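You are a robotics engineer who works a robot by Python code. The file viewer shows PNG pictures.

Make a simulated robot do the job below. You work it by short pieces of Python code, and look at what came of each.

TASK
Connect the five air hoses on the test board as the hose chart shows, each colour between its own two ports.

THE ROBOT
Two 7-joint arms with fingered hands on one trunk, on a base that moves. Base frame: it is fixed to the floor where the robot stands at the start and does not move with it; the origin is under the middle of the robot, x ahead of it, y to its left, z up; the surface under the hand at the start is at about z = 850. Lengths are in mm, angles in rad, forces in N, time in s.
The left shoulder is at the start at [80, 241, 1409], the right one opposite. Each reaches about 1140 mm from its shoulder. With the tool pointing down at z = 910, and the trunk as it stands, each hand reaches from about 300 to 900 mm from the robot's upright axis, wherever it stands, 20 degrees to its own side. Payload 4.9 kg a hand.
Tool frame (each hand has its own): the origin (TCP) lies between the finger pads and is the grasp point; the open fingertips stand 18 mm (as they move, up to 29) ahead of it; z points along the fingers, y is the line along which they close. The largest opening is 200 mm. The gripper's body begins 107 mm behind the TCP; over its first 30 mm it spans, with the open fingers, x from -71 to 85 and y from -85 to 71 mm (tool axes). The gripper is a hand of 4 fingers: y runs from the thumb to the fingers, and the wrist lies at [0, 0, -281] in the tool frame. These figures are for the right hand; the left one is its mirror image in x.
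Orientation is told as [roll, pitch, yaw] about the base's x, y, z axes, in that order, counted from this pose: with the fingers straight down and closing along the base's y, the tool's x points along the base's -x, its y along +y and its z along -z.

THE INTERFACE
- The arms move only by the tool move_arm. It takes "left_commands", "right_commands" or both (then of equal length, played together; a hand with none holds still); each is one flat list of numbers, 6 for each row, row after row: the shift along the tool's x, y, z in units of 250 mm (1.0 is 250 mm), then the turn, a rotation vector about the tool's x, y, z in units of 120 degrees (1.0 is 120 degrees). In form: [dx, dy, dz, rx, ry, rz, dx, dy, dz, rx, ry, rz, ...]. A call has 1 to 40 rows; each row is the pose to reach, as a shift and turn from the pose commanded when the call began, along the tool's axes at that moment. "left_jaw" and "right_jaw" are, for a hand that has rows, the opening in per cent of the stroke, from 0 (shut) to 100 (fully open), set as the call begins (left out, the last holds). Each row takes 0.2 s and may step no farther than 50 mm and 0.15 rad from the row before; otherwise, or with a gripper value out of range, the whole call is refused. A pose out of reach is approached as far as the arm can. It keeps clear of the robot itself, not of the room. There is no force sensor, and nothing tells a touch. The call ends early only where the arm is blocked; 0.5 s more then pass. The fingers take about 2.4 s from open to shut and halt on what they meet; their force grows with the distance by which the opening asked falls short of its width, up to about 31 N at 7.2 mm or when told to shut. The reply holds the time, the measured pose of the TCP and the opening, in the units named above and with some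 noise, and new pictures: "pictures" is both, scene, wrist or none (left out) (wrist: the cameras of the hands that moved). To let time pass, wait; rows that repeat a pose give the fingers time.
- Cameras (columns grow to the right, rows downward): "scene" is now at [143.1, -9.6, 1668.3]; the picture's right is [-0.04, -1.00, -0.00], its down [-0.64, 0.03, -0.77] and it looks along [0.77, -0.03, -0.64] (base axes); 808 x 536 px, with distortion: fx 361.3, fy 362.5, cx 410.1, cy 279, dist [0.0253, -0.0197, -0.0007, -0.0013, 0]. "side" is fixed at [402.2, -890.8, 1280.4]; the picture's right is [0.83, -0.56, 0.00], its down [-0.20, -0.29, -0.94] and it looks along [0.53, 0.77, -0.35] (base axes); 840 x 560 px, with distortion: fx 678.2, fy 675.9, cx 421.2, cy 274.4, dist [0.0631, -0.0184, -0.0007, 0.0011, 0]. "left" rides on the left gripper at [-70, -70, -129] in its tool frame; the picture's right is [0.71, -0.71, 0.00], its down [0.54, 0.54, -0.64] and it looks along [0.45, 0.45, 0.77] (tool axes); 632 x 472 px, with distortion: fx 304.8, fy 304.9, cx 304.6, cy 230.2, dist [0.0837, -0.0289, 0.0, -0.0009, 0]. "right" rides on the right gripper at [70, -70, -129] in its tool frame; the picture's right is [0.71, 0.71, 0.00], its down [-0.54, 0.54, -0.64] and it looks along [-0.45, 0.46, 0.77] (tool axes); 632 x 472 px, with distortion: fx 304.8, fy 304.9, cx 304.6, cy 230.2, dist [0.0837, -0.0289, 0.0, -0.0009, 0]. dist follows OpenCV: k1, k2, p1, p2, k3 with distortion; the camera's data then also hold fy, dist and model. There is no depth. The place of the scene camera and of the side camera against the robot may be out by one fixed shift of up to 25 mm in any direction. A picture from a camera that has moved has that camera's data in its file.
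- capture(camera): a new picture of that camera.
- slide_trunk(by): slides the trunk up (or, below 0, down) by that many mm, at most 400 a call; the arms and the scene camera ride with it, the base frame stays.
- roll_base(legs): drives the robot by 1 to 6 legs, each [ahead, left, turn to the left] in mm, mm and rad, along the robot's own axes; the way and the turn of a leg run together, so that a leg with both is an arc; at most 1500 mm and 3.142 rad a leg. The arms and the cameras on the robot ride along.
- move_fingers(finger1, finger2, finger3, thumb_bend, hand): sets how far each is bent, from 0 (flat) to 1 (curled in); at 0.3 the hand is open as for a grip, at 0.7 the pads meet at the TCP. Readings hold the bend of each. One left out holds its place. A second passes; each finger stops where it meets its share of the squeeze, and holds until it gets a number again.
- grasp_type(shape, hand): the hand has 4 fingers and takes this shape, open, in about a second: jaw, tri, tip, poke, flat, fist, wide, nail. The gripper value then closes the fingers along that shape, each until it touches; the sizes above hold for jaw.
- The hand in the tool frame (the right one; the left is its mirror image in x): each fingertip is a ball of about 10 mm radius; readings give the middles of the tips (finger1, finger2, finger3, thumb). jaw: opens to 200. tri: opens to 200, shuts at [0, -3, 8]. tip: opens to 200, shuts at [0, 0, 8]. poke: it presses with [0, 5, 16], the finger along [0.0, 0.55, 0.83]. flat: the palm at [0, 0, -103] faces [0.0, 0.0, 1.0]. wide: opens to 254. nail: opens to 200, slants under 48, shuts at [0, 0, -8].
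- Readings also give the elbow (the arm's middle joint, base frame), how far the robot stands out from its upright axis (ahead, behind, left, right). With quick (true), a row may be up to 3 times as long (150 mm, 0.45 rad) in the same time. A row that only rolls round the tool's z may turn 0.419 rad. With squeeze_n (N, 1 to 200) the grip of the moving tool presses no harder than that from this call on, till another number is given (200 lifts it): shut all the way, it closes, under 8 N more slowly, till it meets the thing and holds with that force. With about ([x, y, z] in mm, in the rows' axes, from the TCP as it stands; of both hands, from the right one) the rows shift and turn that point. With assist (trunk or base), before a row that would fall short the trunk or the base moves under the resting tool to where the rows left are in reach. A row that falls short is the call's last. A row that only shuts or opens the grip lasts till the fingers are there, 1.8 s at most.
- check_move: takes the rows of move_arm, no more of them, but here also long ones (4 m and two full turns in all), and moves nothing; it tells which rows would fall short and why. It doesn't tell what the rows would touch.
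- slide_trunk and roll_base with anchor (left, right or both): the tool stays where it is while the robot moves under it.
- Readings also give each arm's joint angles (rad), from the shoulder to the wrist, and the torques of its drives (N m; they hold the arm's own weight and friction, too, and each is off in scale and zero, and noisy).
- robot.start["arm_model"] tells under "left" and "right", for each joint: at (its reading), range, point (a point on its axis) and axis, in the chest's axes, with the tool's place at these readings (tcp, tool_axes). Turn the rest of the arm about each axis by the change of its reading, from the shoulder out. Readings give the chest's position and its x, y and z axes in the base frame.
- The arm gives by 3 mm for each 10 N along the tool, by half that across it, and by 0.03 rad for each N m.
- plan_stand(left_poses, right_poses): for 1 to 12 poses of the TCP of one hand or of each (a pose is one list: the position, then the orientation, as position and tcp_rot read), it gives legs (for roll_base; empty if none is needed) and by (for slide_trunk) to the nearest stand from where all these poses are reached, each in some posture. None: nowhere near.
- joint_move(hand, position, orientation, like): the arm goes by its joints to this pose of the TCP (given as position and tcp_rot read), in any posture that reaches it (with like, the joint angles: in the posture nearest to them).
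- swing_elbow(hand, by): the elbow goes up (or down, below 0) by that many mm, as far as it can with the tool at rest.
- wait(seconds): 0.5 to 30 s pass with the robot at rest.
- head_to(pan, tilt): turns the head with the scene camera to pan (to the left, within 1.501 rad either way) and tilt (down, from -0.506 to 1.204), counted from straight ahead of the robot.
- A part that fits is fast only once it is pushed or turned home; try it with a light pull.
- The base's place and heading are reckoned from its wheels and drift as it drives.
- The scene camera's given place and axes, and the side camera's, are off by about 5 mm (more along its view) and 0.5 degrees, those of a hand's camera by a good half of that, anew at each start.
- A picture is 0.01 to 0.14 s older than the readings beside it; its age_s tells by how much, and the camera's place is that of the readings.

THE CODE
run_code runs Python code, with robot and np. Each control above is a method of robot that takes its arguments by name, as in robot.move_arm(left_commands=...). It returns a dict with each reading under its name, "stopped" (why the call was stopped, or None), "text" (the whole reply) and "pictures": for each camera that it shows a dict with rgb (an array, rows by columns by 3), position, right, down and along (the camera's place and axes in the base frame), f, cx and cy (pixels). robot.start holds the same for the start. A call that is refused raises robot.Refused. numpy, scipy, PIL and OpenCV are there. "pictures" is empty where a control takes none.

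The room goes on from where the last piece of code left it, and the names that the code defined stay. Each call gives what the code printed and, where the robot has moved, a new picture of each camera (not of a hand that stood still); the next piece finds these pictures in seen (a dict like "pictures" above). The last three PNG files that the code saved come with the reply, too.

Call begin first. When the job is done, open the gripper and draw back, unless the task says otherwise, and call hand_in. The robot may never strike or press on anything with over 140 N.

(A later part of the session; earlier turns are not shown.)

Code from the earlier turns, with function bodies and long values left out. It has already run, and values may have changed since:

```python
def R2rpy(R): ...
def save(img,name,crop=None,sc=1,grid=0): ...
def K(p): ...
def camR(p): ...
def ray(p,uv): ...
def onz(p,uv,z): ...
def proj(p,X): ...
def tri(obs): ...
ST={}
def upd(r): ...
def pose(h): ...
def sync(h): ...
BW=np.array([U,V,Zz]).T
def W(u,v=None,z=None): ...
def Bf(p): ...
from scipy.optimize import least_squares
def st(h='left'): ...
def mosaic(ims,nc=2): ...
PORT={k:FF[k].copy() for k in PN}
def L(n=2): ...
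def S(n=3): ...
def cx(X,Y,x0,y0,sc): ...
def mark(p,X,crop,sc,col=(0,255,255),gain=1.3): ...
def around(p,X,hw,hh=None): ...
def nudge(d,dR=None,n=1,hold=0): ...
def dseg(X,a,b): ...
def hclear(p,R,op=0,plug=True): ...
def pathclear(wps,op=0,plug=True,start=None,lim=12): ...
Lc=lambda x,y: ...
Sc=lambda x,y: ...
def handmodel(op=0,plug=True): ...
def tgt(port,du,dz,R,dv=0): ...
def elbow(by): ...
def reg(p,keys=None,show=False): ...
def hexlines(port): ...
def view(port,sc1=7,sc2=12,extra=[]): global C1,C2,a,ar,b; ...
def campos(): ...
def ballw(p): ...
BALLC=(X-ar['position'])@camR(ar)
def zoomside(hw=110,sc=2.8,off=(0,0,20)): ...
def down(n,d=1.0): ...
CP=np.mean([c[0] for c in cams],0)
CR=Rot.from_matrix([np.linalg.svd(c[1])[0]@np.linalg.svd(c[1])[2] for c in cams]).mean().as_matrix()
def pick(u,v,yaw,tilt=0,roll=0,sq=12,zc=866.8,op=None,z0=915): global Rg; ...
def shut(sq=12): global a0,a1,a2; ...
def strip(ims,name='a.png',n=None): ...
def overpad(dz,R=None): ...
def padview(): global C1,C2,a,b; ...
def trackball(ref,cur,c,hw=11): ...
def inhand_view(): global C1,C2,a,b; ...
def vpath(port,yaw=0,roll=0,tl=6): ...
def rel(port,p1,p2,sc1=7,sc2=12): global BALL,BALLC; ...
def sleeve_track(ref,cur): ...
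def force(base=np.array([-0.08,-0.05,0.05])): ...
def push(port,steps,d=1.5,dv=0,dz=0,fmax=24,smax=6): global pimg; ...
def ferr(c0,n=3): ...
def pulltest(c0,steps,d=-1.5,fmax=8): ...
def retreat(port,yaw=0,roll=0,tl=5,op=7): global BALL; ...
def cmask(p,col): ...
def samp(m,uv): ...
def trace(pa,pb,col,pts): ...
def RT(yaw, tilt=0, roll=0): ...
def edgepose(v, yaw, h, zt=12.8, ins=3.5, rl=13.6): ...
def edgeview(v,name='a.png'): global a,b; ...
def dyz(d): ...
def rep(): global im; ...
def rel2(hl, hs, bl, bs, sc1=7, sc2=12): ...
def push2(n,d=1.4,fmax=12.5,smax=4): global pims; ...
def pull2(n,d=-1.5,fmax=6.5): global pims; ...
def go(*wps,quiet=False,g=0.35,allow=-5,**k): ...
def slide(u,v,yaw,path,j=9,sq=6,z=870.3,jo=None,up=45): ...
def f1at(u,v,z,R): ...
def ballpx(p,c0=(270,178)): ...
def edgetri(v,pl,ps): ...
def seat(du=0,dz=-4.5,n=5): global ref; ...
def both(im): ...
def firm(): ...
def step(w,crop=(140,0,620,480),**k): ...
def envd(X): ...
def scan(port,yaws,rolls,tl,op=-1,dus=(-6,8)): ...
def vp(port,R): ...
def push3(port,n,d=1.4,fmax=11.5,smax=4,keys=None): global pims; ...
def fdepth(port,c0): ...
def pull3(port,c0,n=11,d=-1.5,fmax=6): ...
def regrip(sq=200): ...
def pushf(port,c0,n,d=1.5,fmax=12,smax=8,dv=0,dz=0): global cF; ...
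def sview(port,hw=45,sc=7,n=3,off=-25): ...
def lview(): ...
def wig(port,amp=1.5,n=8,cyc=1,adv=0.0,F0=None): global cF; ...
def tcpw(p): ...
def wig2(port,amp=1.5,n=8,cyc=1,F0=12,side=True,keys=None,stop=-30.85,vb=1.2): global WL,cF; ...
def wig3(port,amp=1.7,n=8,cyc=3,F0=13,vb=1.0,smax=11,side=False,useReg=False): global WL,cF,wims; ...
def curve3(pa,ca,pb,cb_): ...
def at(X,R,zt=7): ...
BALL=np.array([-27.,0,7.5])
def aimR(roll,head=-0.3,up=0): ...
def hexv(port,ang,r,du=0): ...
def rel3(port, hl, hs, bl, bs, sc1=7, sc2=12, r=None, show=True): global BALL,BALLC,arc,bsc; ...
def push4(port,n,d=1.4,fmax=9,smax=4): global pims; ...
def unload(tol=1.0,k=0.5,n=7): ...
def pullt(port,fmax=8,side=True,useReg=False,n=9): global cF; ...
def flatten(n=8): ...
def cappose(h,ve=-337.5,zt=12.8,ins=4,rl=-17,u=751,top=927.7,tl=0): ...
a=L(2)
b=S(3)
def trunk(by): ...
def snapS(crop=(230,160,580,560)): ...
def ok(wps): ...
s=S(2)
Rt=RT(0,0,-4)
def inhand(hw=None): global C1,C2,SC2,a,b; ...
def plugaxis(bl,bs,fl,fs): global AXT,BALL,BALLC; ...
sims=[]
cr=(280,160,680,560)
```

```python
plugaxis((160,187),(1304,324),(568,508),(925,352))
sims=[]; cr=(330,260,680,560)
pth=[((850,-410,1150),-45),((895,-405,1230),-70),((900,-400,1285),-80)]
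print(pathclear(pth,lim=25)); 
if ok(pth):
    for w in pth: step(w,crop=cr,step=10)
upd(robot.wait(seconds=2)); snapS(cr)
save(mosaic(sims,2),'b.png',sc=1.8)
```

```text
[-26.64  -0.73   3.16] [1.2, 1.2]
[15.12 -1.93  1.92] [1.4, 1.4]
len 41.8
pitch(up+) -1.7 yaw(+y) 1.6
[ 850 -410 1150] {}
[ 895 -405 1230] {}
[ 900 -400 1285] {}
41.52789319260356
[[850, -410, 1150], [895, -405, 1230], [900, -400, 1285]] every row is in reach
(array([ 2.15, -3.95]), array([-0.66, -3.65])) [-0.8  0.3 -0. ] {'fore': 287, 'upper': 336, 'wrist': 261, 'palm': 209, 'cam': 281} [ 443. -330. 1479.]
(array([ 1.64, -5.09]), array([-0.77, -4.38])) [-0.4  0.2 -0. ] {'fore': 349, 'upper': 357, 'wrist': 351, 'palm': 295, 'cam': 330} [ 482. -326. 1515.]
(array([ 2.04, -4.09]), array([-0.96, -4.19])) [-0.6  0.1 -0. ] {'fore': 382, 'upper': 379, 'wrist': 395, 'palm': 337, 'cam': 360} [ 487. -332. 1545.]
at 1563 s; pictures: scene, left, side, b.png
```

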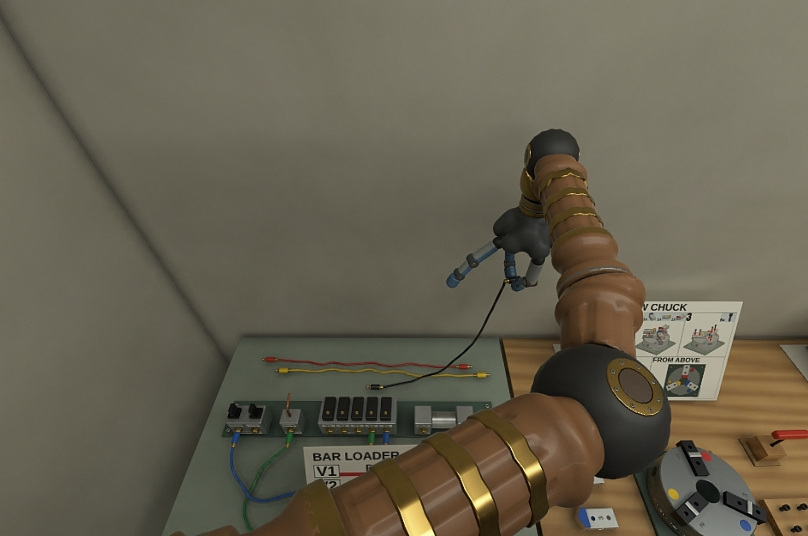

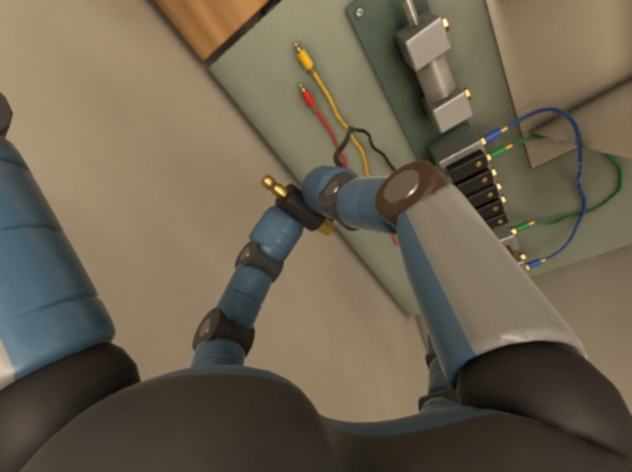

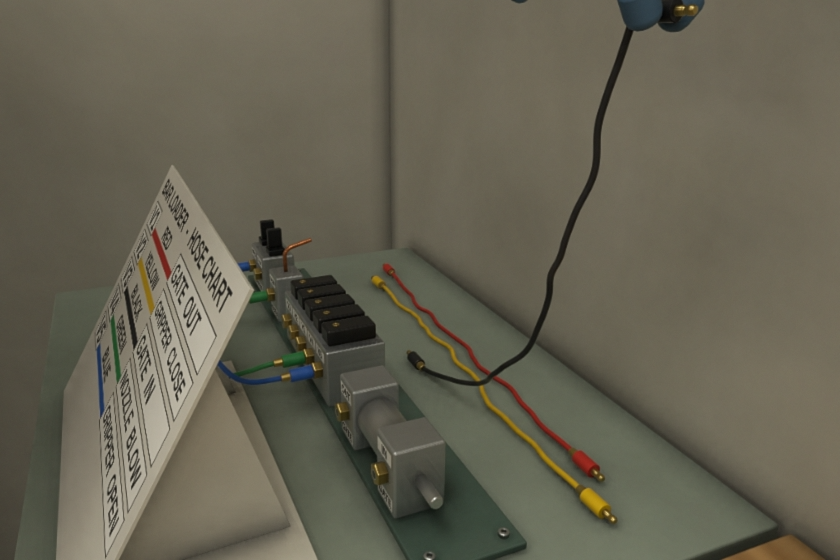

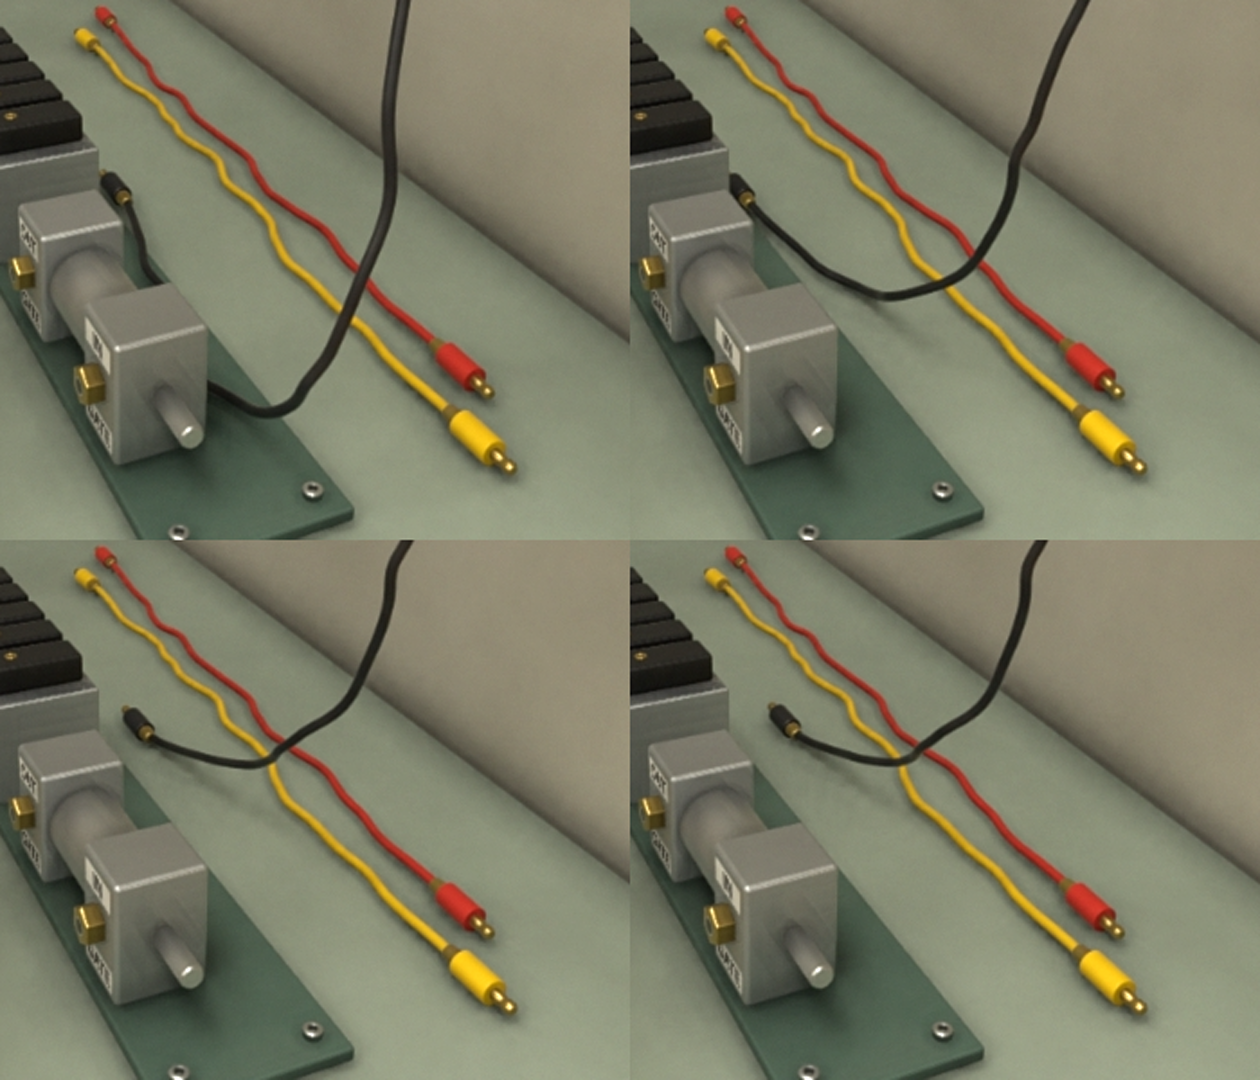

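```python
sims=[]; cr=(330,260,680,560)
pth=[((885,-415,1200),-75),((880,-425,1110),-60),((850,-430,1050),-40),((790,-425,1010),-15),((745,-410,985),0)]
print(pathclear(pth,lim=25)); 
if ok(pth):
    for w in pth: step(w,crop=cr,step=10)
save(mosaic(sims,3),'b.png',sc=1.5)
```

```text
[ 885 -415 1200] {}
[ 880 -425 1110] {}
[ 850 -430 1050] {}
[ 790 -425 1010] {}
[ 745 -410  985] {}
42.22115382410817
[[885, -415, 1200], [880, -425, 1110], [850, -430, 1050], [790, -425, 1010], [745, -410, 985]] every row is in reach
(array([ 1.53, -5.17]), array([-1.02, -4.21])) [0.5 0.2 0. ] {'fore': 325, 'upper': 342, 'wrist': 323, 'palm': 269, 'cam': 299} [ 474. -327. 1501.]
(array([ 1.64, -4.69]), array([-1.28, -3.88])) [ 0.2 -0.3  0. ] {'fore': 267, 'upper': 307, 'wrist': 266, 'palm': 218, 'cam': 271} [ 484. -307. 1469.]
(array([ 1.11, -5.44]), array([-0.87, -3.66])) [0.5 0.1 0. ] {'fore': 219, 'upper': 290, 'wrist': 213, 'palm': 171, 'cam': 260} [ 464. -307. 1441.]
(array([ 1.18, -5.19]), array([-0.69, -4.02])) [-0.6  0.3 -0. ] {'fore': 167, 'upper': 302, 'wrist': 142, 'palm': 104, 'cam': 229} [ 405. -321. 1422.]
(array([ 1.24, -5.21]), array([-1.  , -3.87])) [ 0.2  0.4 -0. ] {'fore': 133, 'upper': 323, 'wrist': 90, 'palm': 56, 'cam': 192} [ 359. -328. 1408.]
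at 1574 s; pictures: scene, left, side, b.png
```

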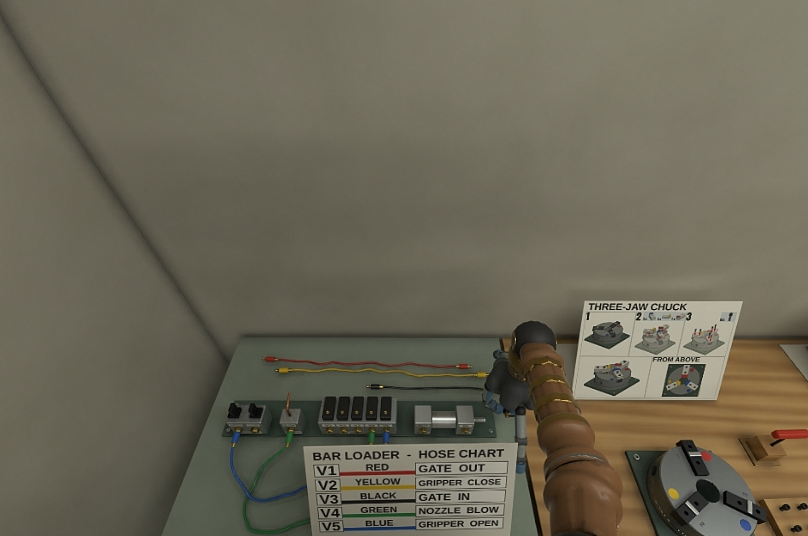

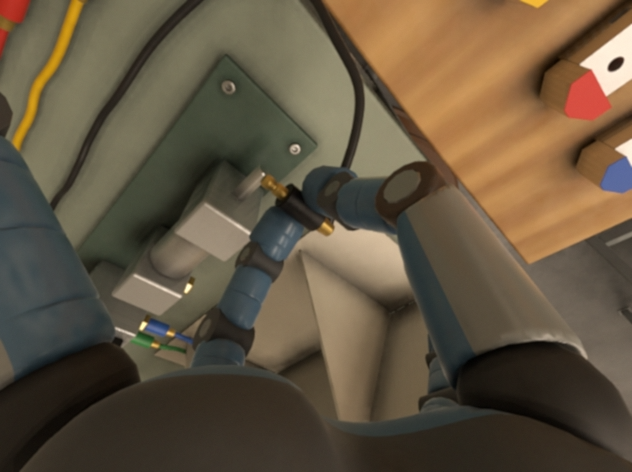

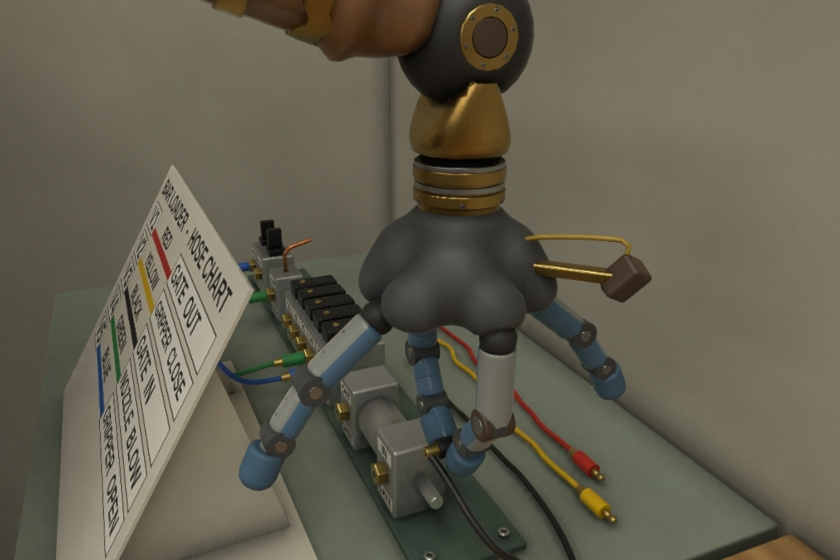

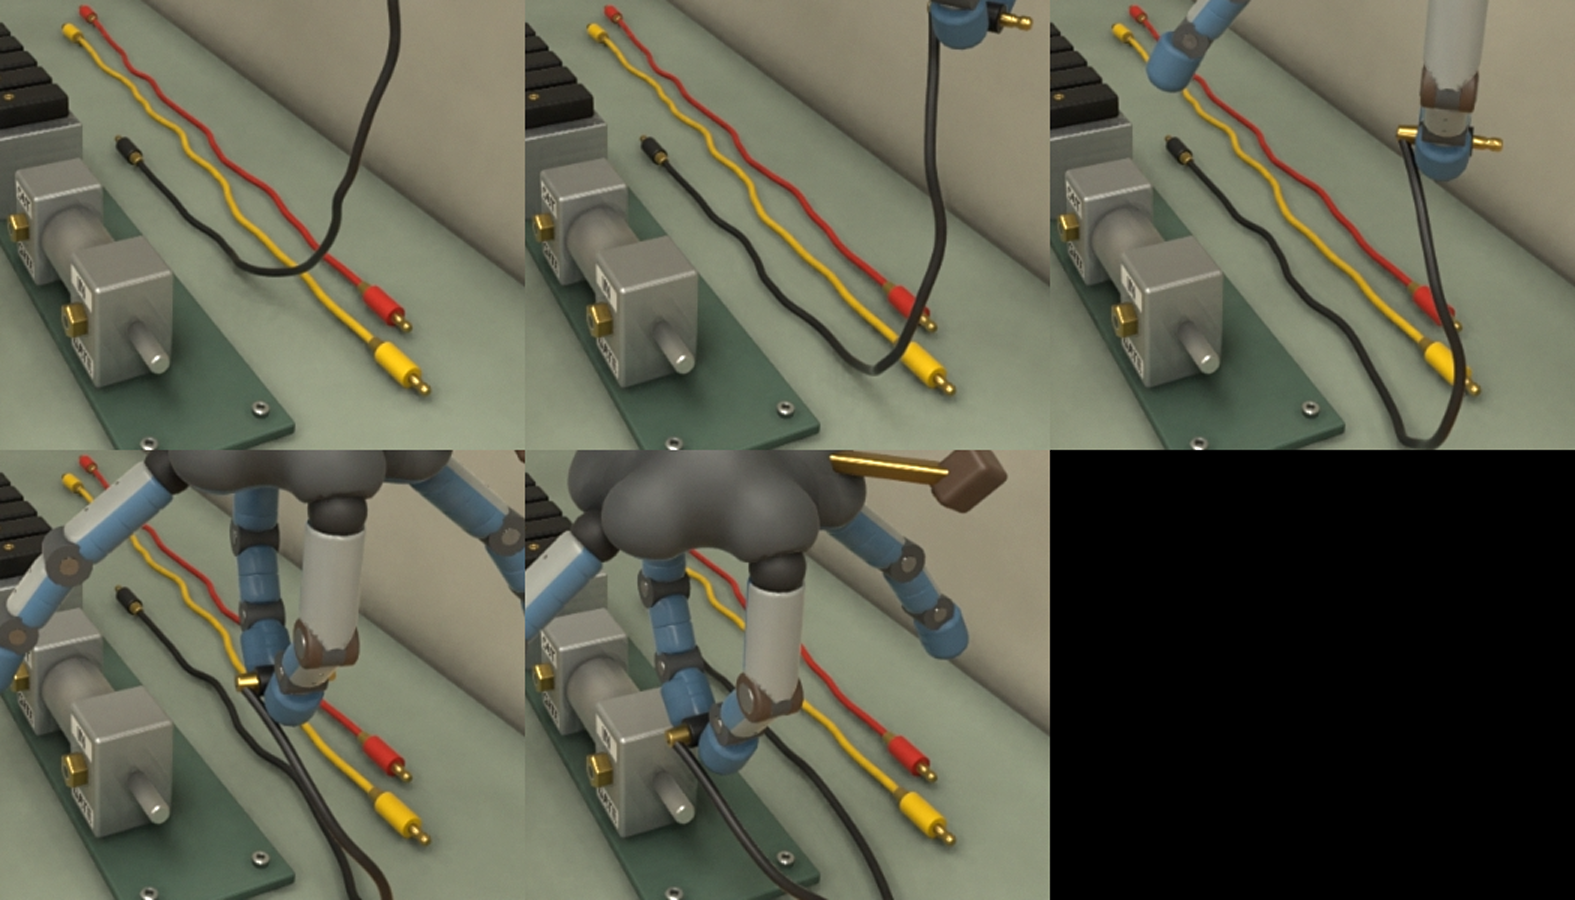

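```python
BALL=np.array([-26.5,1.0,8.3])
for rl in (0,-4,-8,-12):
    Ri=aimR(rl); o={}
    for du in (-8,17):
        p,R=tgt('IN',du,0,Ri)
        for k,d in hclear(W(p),R,0,False).items(): o[k]=min(o.get(k,99),d)
    print(rl,np.degrees(R2rpy(BW.T@Ri)).round(1),{k:round(float(d),1) for k,d in sorted(o.items(),key=lambda t:t[1]) if d<20})
Ri=aimR(-6)
pth=[tgt('IN',10,50,Ri,dv=-70),tgt('IN',-6,22,Ri,dv=-50),tgt('IN',-9,6,Ri,dv=-25),tgt('IN',-8,0,Ri,dv=0)]
print(pathclear(pth,lim=15)); ok(pth)
```

```text
0 [ 0.  -1.7 -1.9] {'f3-ribR': -2.3, 'pinch-cylIN': 10.0, 'pinch-cyl': 13.4, 'palm-ribR': 18.7, 'wrist-chart': 19.0}
-4 [ 4.  -1.6 -2.1] {'f3-ribR': -0.9, 'pinch-cylIN': 9.9, 'pinch-cyl': 13.5, 'wrist-chart': 18.8}
-8 [ 8.  -1.5 -2.2] {'f3-ribR': 0.1, 'pinch-cylIN': 9.7, 'pinch-cyl': 13.6, 'wrist-chart': 18.4}
-12 [12.  -1.3 -2.3] {'f3-ribR': 1.0, 'pinch-cylIN': 9.5, 'pinch-cyl': 13.8, 'wrist-chart': 17.9}
[ 699.4 -387.3  953.1] {'f3-chart': 12.3}
[ 683.4 -367.3  925.1] {'f3-chart': 12.1}
[ 680.4 -342.3  909.1] {'f3-chart': 12.9}
[ 681.4 -317.3  903.1] {'f3-ribR': -0.4}
-0.39075944078962266
[[699.0, -387.0, 953.0], [683.0, -367.0, 925.0], [680.0, -342.0, 909.0], [681.0, -317.0, 903.0]] every row is in reach
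at 1575 s; pictures: scene, side
```

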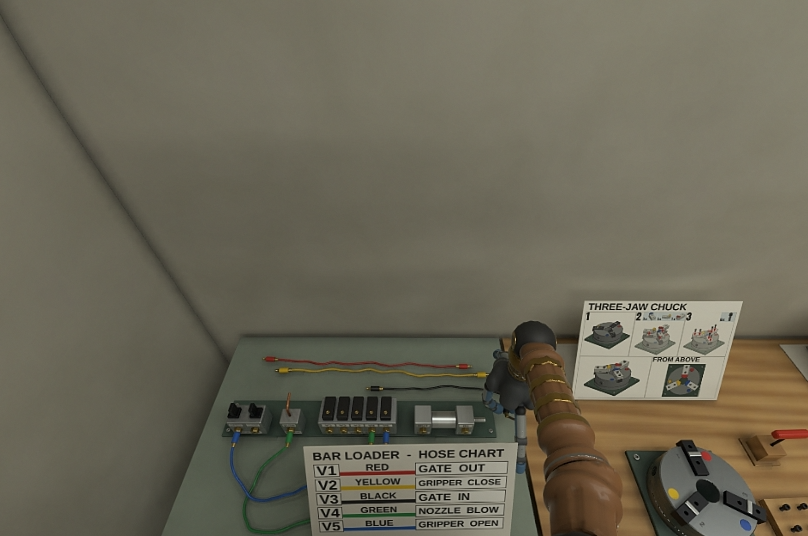

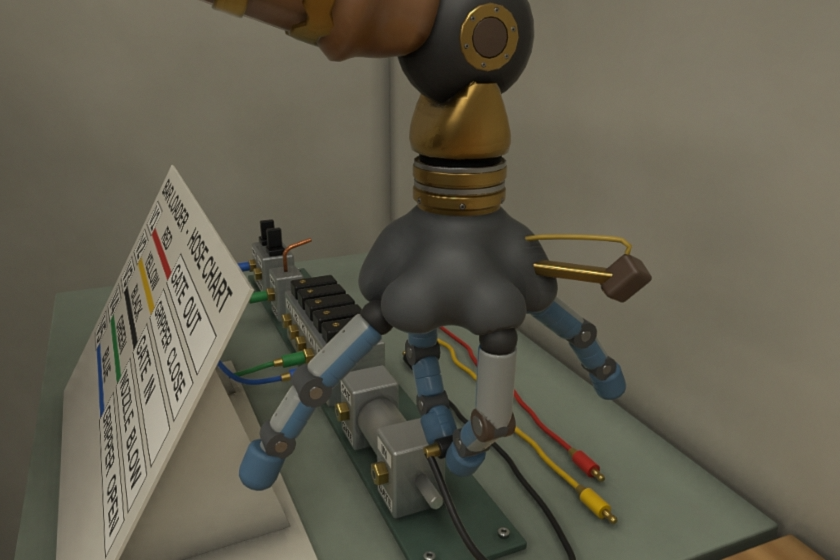

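```python
Ri=RT(-0.5,1.5,-12)
pth=[tgt('IN',10,50,Ri,dv=-70),tgt('IN',-6,22,Ri,dv=-50),tgt('IN',-8,6,Ri,dv=-25),tgt('IN',-7,0,Ri,dv=-3)]
print(pathclear(pth+[tgt('IN',-7,0,Ri),tgt('IN',17,0,Ri)],lim=15,plug=False))
sims=[]; cr=(230,280,580,560)
if ok(pth):
    for w in pth: step(w,crop=cr,step=7)
save(mosaic(sims,2),'b.png',sc=1.8); view('IN'); st()
```

```text
[ 699.4 -388.7  952.9] {'f3-chart': 13.5}
[ 683.4 -368.7  924.9] {'f3-chart': 12.4}
[ 681.4 -343.7  908.9] {'f3-chart': 13.4}
[ 682.4 -321.7  902.9] {'f3-ribR': 8.3}
[ 682.4 -318.7  902.9] {'f3-ribR': 5.3}
[ 706.4 -318.7  902.9] {'f3-ribR': 5.3, 'pinch-cylIN': 10.0, 'pinch-cyl': 14.3}
5.301457479372516
[[699.0, -389.0, 953.0], [683.0, -369.0, 925.0], [681.0, -344.0, 909.0], [682.0, -322.0, 903.0]] every row is in reach
(array([ 1.09, -5.67]), array([-0.82, -4.16])) [-0.2  1.5  0.3] {'fore': 88, 'upper': 326, 'wrist': 43, 'palm': 20, 'cam': 159} [ 324. -314. 1380.]
(array([ 1.29, -5.52]), array([-0.62, -4.36])) [0.5 0.8 0.2] {'fore': 53, 'upper': 327, 'wrist': 22, 'palm': 16, 'cam': 147} [ 309. -308. 1368.]
(array([ 1.45, -5.27]), array([-0.62, -4.22])) [0.5 1.3 0.3] {'fore': 35, 'upper': 324, 'wrist': 16, 'palm': 22, 'cam': 144} [ 307. -300. 1355.]
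(array([ 0.85, -6.58]), array([-0.92, -3.85])) [0.4 1.4 0.3] {'fore': 30, 'upper': 324, 'wrist': 17, 'palm': 25, 'cam': 141} [ 305. -297. 1353.]
no dots
(217, 133, 313, 229) (337, 448, 393, 504)
uvz [ 682.8 -322.   903.9] rpy [12.3 -1.3 -0.7] q [-1.64  0.97  1.85  1.32 -1.24 -1.2   1.76] elb [ 305. -297. 1353.] {'fore': 30, 'upper': 324, 'wrist': 17, 'palm': 25, 'cam': 141} t 1581.8
at 1582 s; pictures: scene, left, side, b.png, a.png
```

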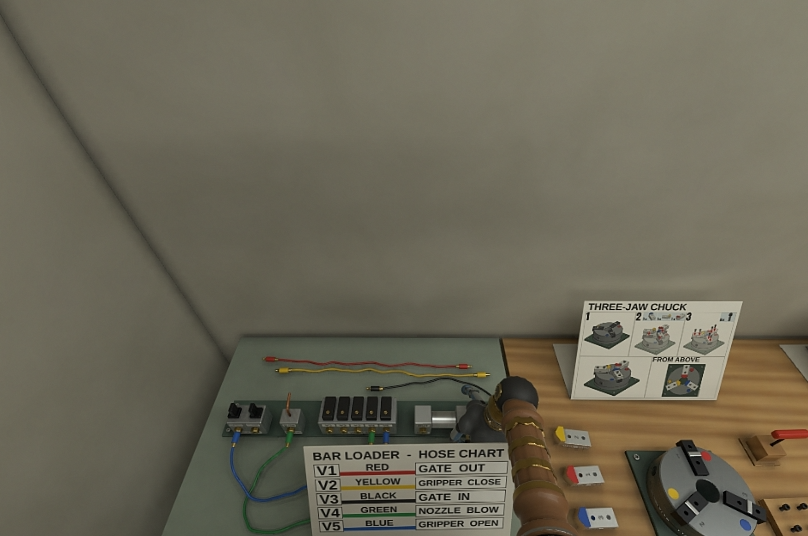

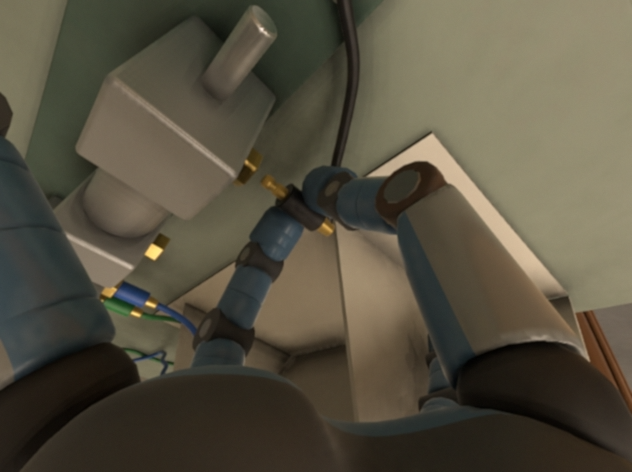

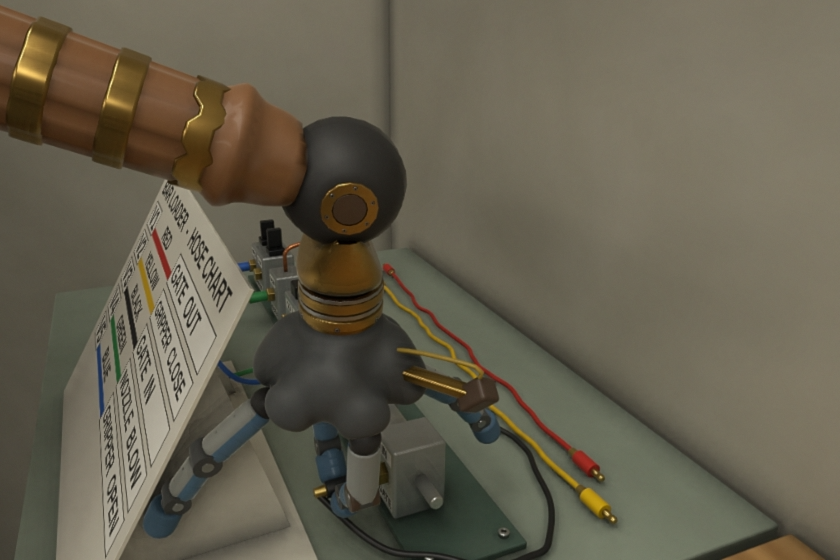

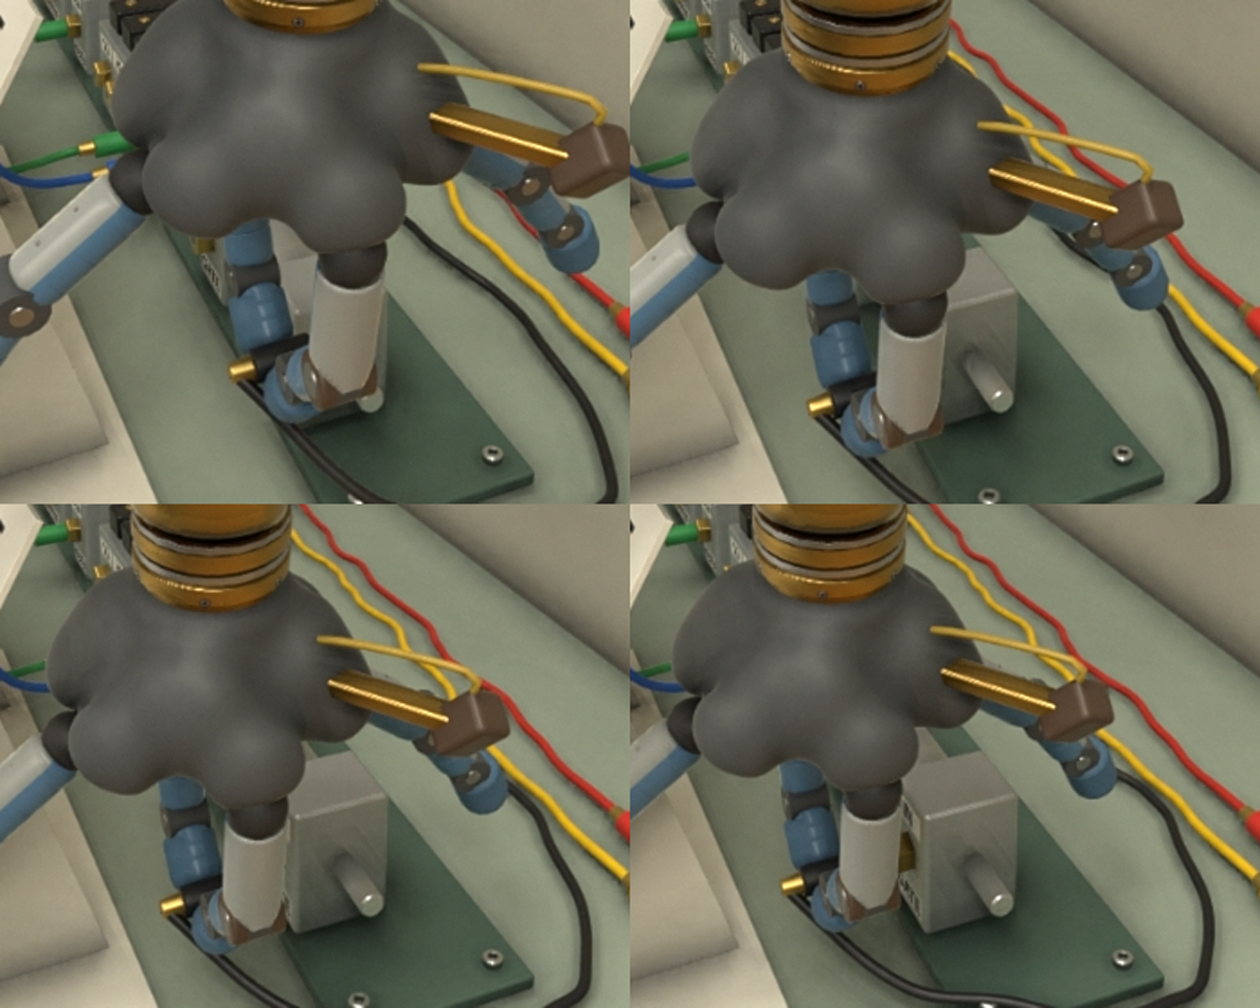

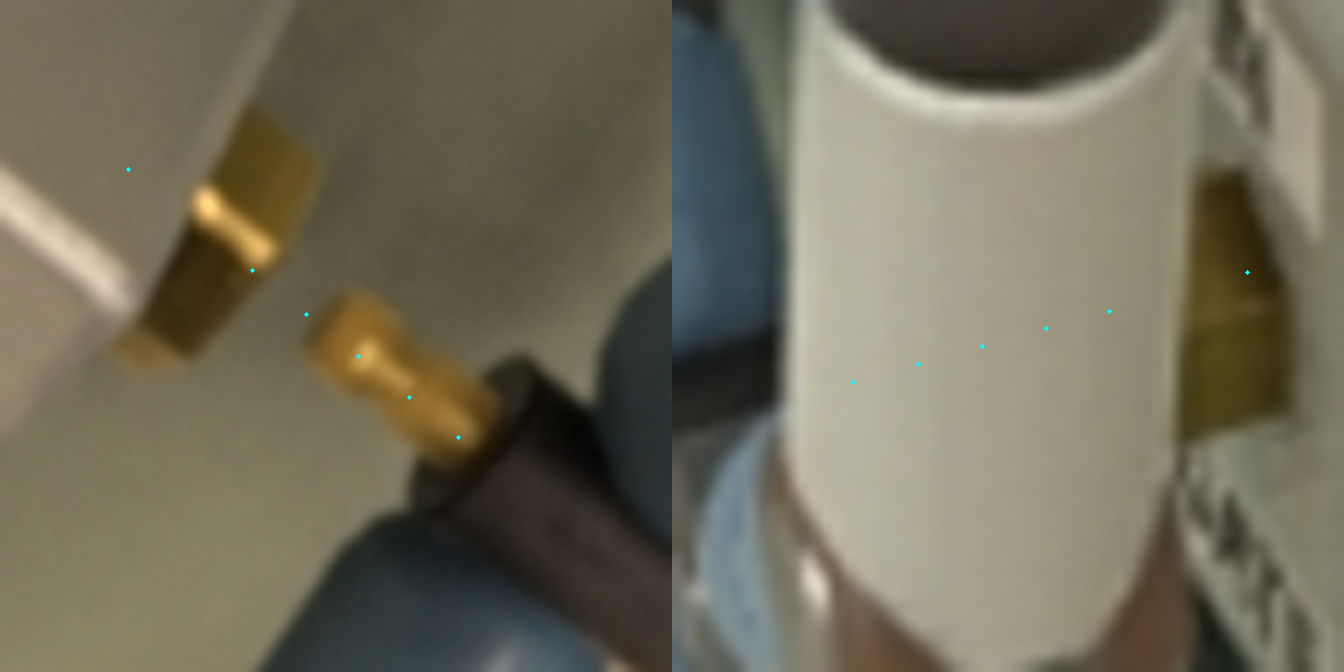

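```python
a=L(3);b=S(6)
CL=(60,50,360,270); CS=(300,410,460,527)
save(mark(a,[],CL,4.5,gain=1.4),'a.png'); save(mark(b,[],CS,8.5,gain=1.6),'b.png')
```

```text
at 1582 s; pictures: a.png, b.png
```

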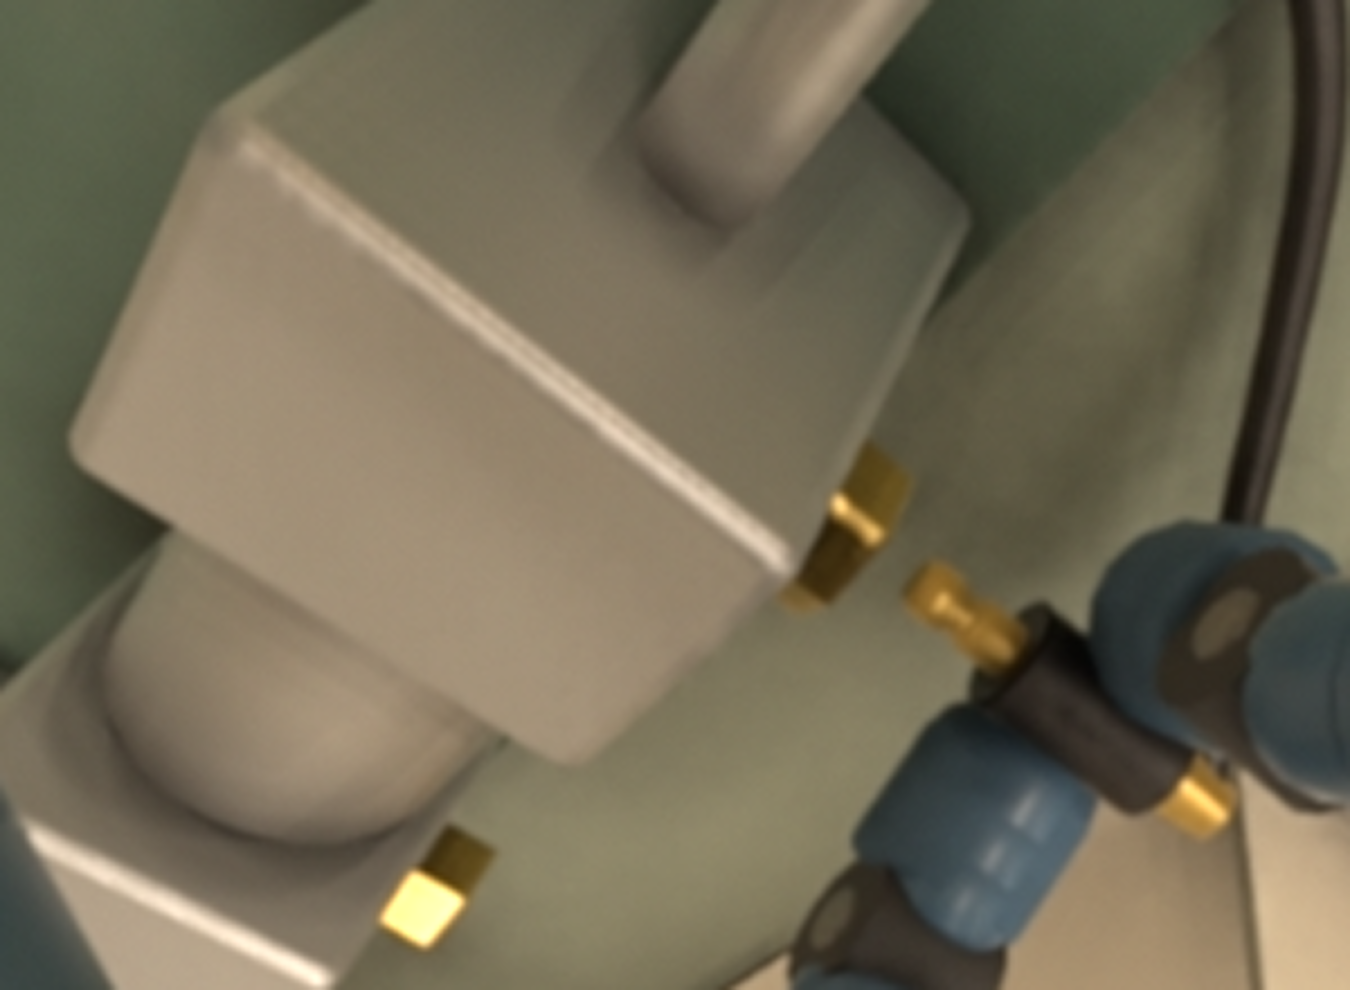

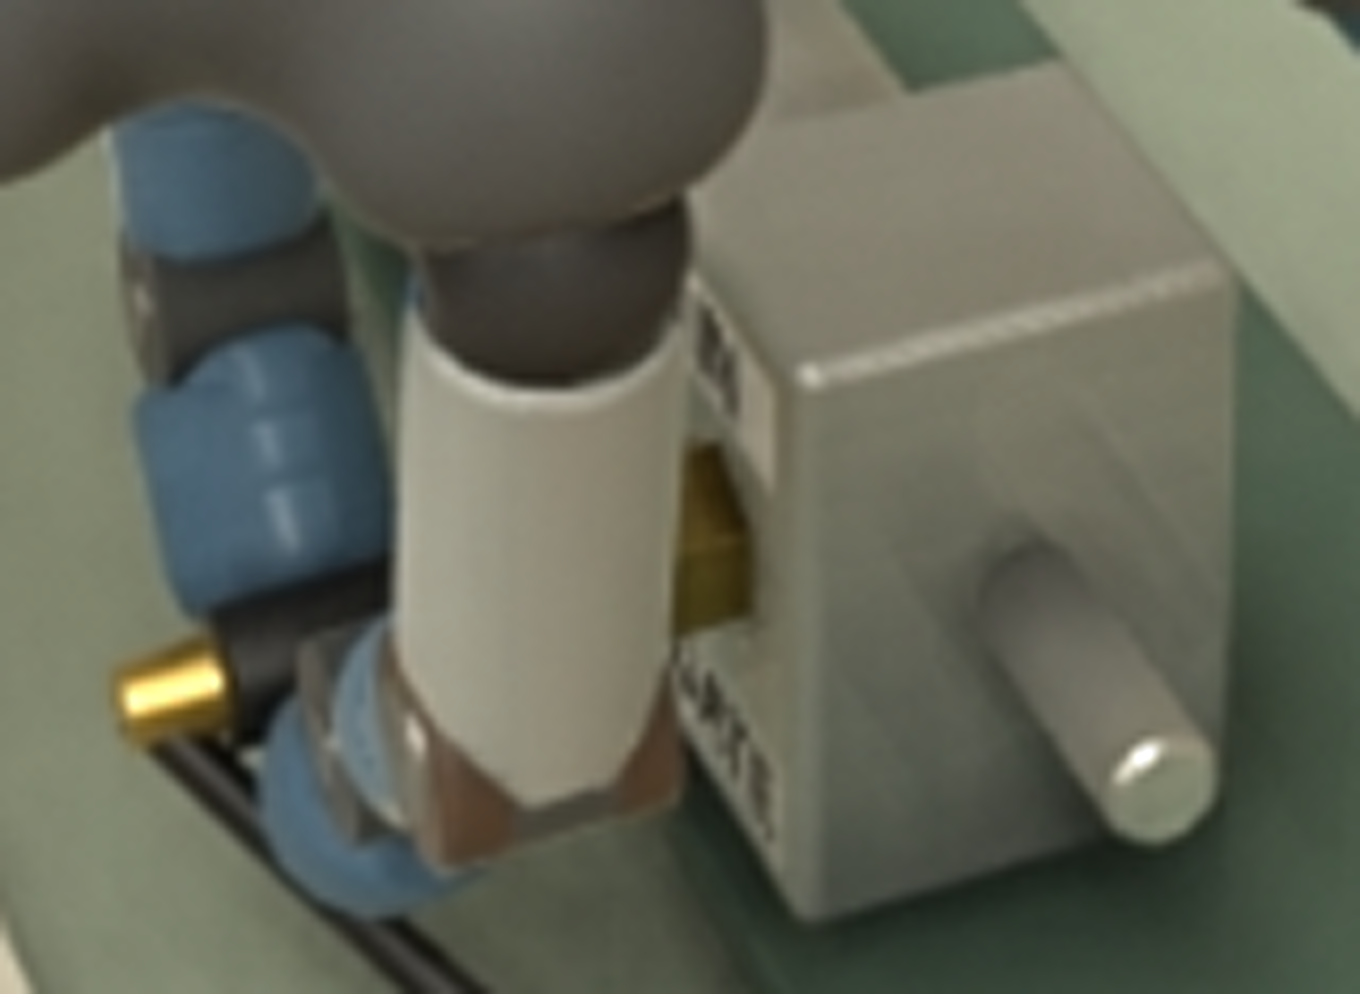

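```python
fl_=lambda p:np.array(cx(p[0],p[1],CL[0],CL[1],4.5)); fs_=lambda p:np.array(cx(p[0],p[1],CS[0],CS[1],8.5))
def camd(p,d): q=dict(p); q['position']=p['position']+d; return q
def ff(x):
    ca,cb_=camd(a,x[:3]),camd(b,x[3:6]); u0_,u1_,v0_,v1_,z1_,hl=x[6:12]; r=[]
    for k,p in {210:(913,482),150:(878,542),90:(826,604)}.items(): r+=list((proj(ca,hexv('IN',k,10.4))-fl_(p))/0.4)
    for k,p in {210:(752,618),150:(752,535),90:(720,443)}.items(): r+=list((proj(cb_,hexv('IN',k,10.4,hl))-fs_(p))/0.4)
    for X,p in (((u0_,v0_),(785,565)),((u1_,v0_),(232,130)),((u1_,v1_),(78,445)),((u0_,v1_),(572,758))): r+=list((proj(ca,W(*X,z1_))-fl_(p))/1.0)
    for X,p in (((u0_,v0_),(810,375)),((u1_,v0_),(1222,266)),((u1_,v1_),(1058,66))): r+=list((proj(cb_,W(*X,z1_))-fs_(p))/0.6)
    return np.r_[r,x[:6]/2.5,(x[6:12]-x0_[6:12])/2,((v0_+v1_)/2-Bf(PORT['IN'])[1])/0.3]
x0_=np.r_[np.zeros(6),729,775,-337,-297,927,11]; o=least_squares(ff,x0_); x=o.x; print(Bf(x[:3]).round(1),Bf(x[3:6]).round(1),x[6:].round(1),o.fun[:26].round(1))
ca,cb_=camd(a,x[:3]),camd(b,x[3:6]); F_,e=tri([(ca,fl_((1198,797))),(cb_,fs_((178,695)))]); print('ferrule',Bf(F_-PORT['IN']).round(1),e,'tool',(CP+CR@((F_-ca['position'])@camR(ca))).round(1))
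o_,dd=ray(ca,fl_((936,592)))
for t in np.arange(136,156,2.): X=o_+dd*t; print(t,Bf(X-PORT['IN']).round(1),(CP+CR@((X-ca['position'])@camR(ca))).round(1),np.linalg.norm(X-F_).round(1))
```

```text
[-0.5 -3.8  2. ] [-1.   0.7  0.6] [ 727.4  774.7 -337.  -296.2  926.8    9.6] [-2.1  0.1  3.8 -2.8 -0.9  2.1  0.3 -0.6 -0.2 -0.5 -0.3 -0.2 -0.8 -0.6 -1.4  0.1  1.5  1.5 -0.4  0.3 -1.3  1.1  0.6  0.3  1.   0.4]
ferrule [-51.4  -7.6   4. ] [0.1, 0.1] tool [16.9 -0.5  5. ]
136.0 [ -2.8 -21.1  21.6] [-32.2  -9.7 -13.8] 53.4
138.0 [ -3.4 -19.9  20.1] [-31.6  -8.8 -12.1] 52.1
140.0 [ -3.9 -18.7  18.6] [-31.   -7.9 -10.4] 50.9
142.0 [ -4.4 -17.4  17.1] [-30.5  -7.   -8.7] 49.8
144.0 [ -4.9 -16.2  15.6] [-29.9  -6.1  -7. ] 48.7
146.0 [ -5.4 -15.   14.1] [-29.4  -5.3  -5.3] 47.7
148.0 [ -5.9 -13.7  12.6] [-28.8  -4.4  -3.6] 46.7
150.0 [ -6.4 -12.5  11.1] [-28.3  -3.5  -1.9] 45.8
152.0 [ -6.9 -11.3   9.7] [-27.7  -2.6  -0.2] 45.0
154.0 [ -7.4 -10.    8.2] [-27.2  -1.7   1.5] 44.3
at 1582 s; pictures: none, as the robot has not moved
```

```python
nudge((2.5,6.6,-4.1),n=3,hold=2); print(force()); st()
a=L(3);b=S(6)
save(mark(a,[],CL,4.5,gain=1.4),'a.png'); save(mark(b,[],CS,8.5,gain=1.6),'b.png')
save(mark(a,[],(225,135,345,245),9,gain=1.5),'c.png')
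```

```text
[0.3 1.7 0.4]
uvz [ 684.7 -314.9  901. ] rpy [12.2 -1.3 -0.7] q [-1.63  0.96  1.86  1.32 -1.24 -1.2   1.76] elb [ 307. -293. 1348.] {'fore': 27, 'upper': 320, 'wrist': 19, 'palm': 29, 'cam': 144} t 1582.9
at 1583 s; pictures: scene, left, side, a.png, b.png, c.png
```

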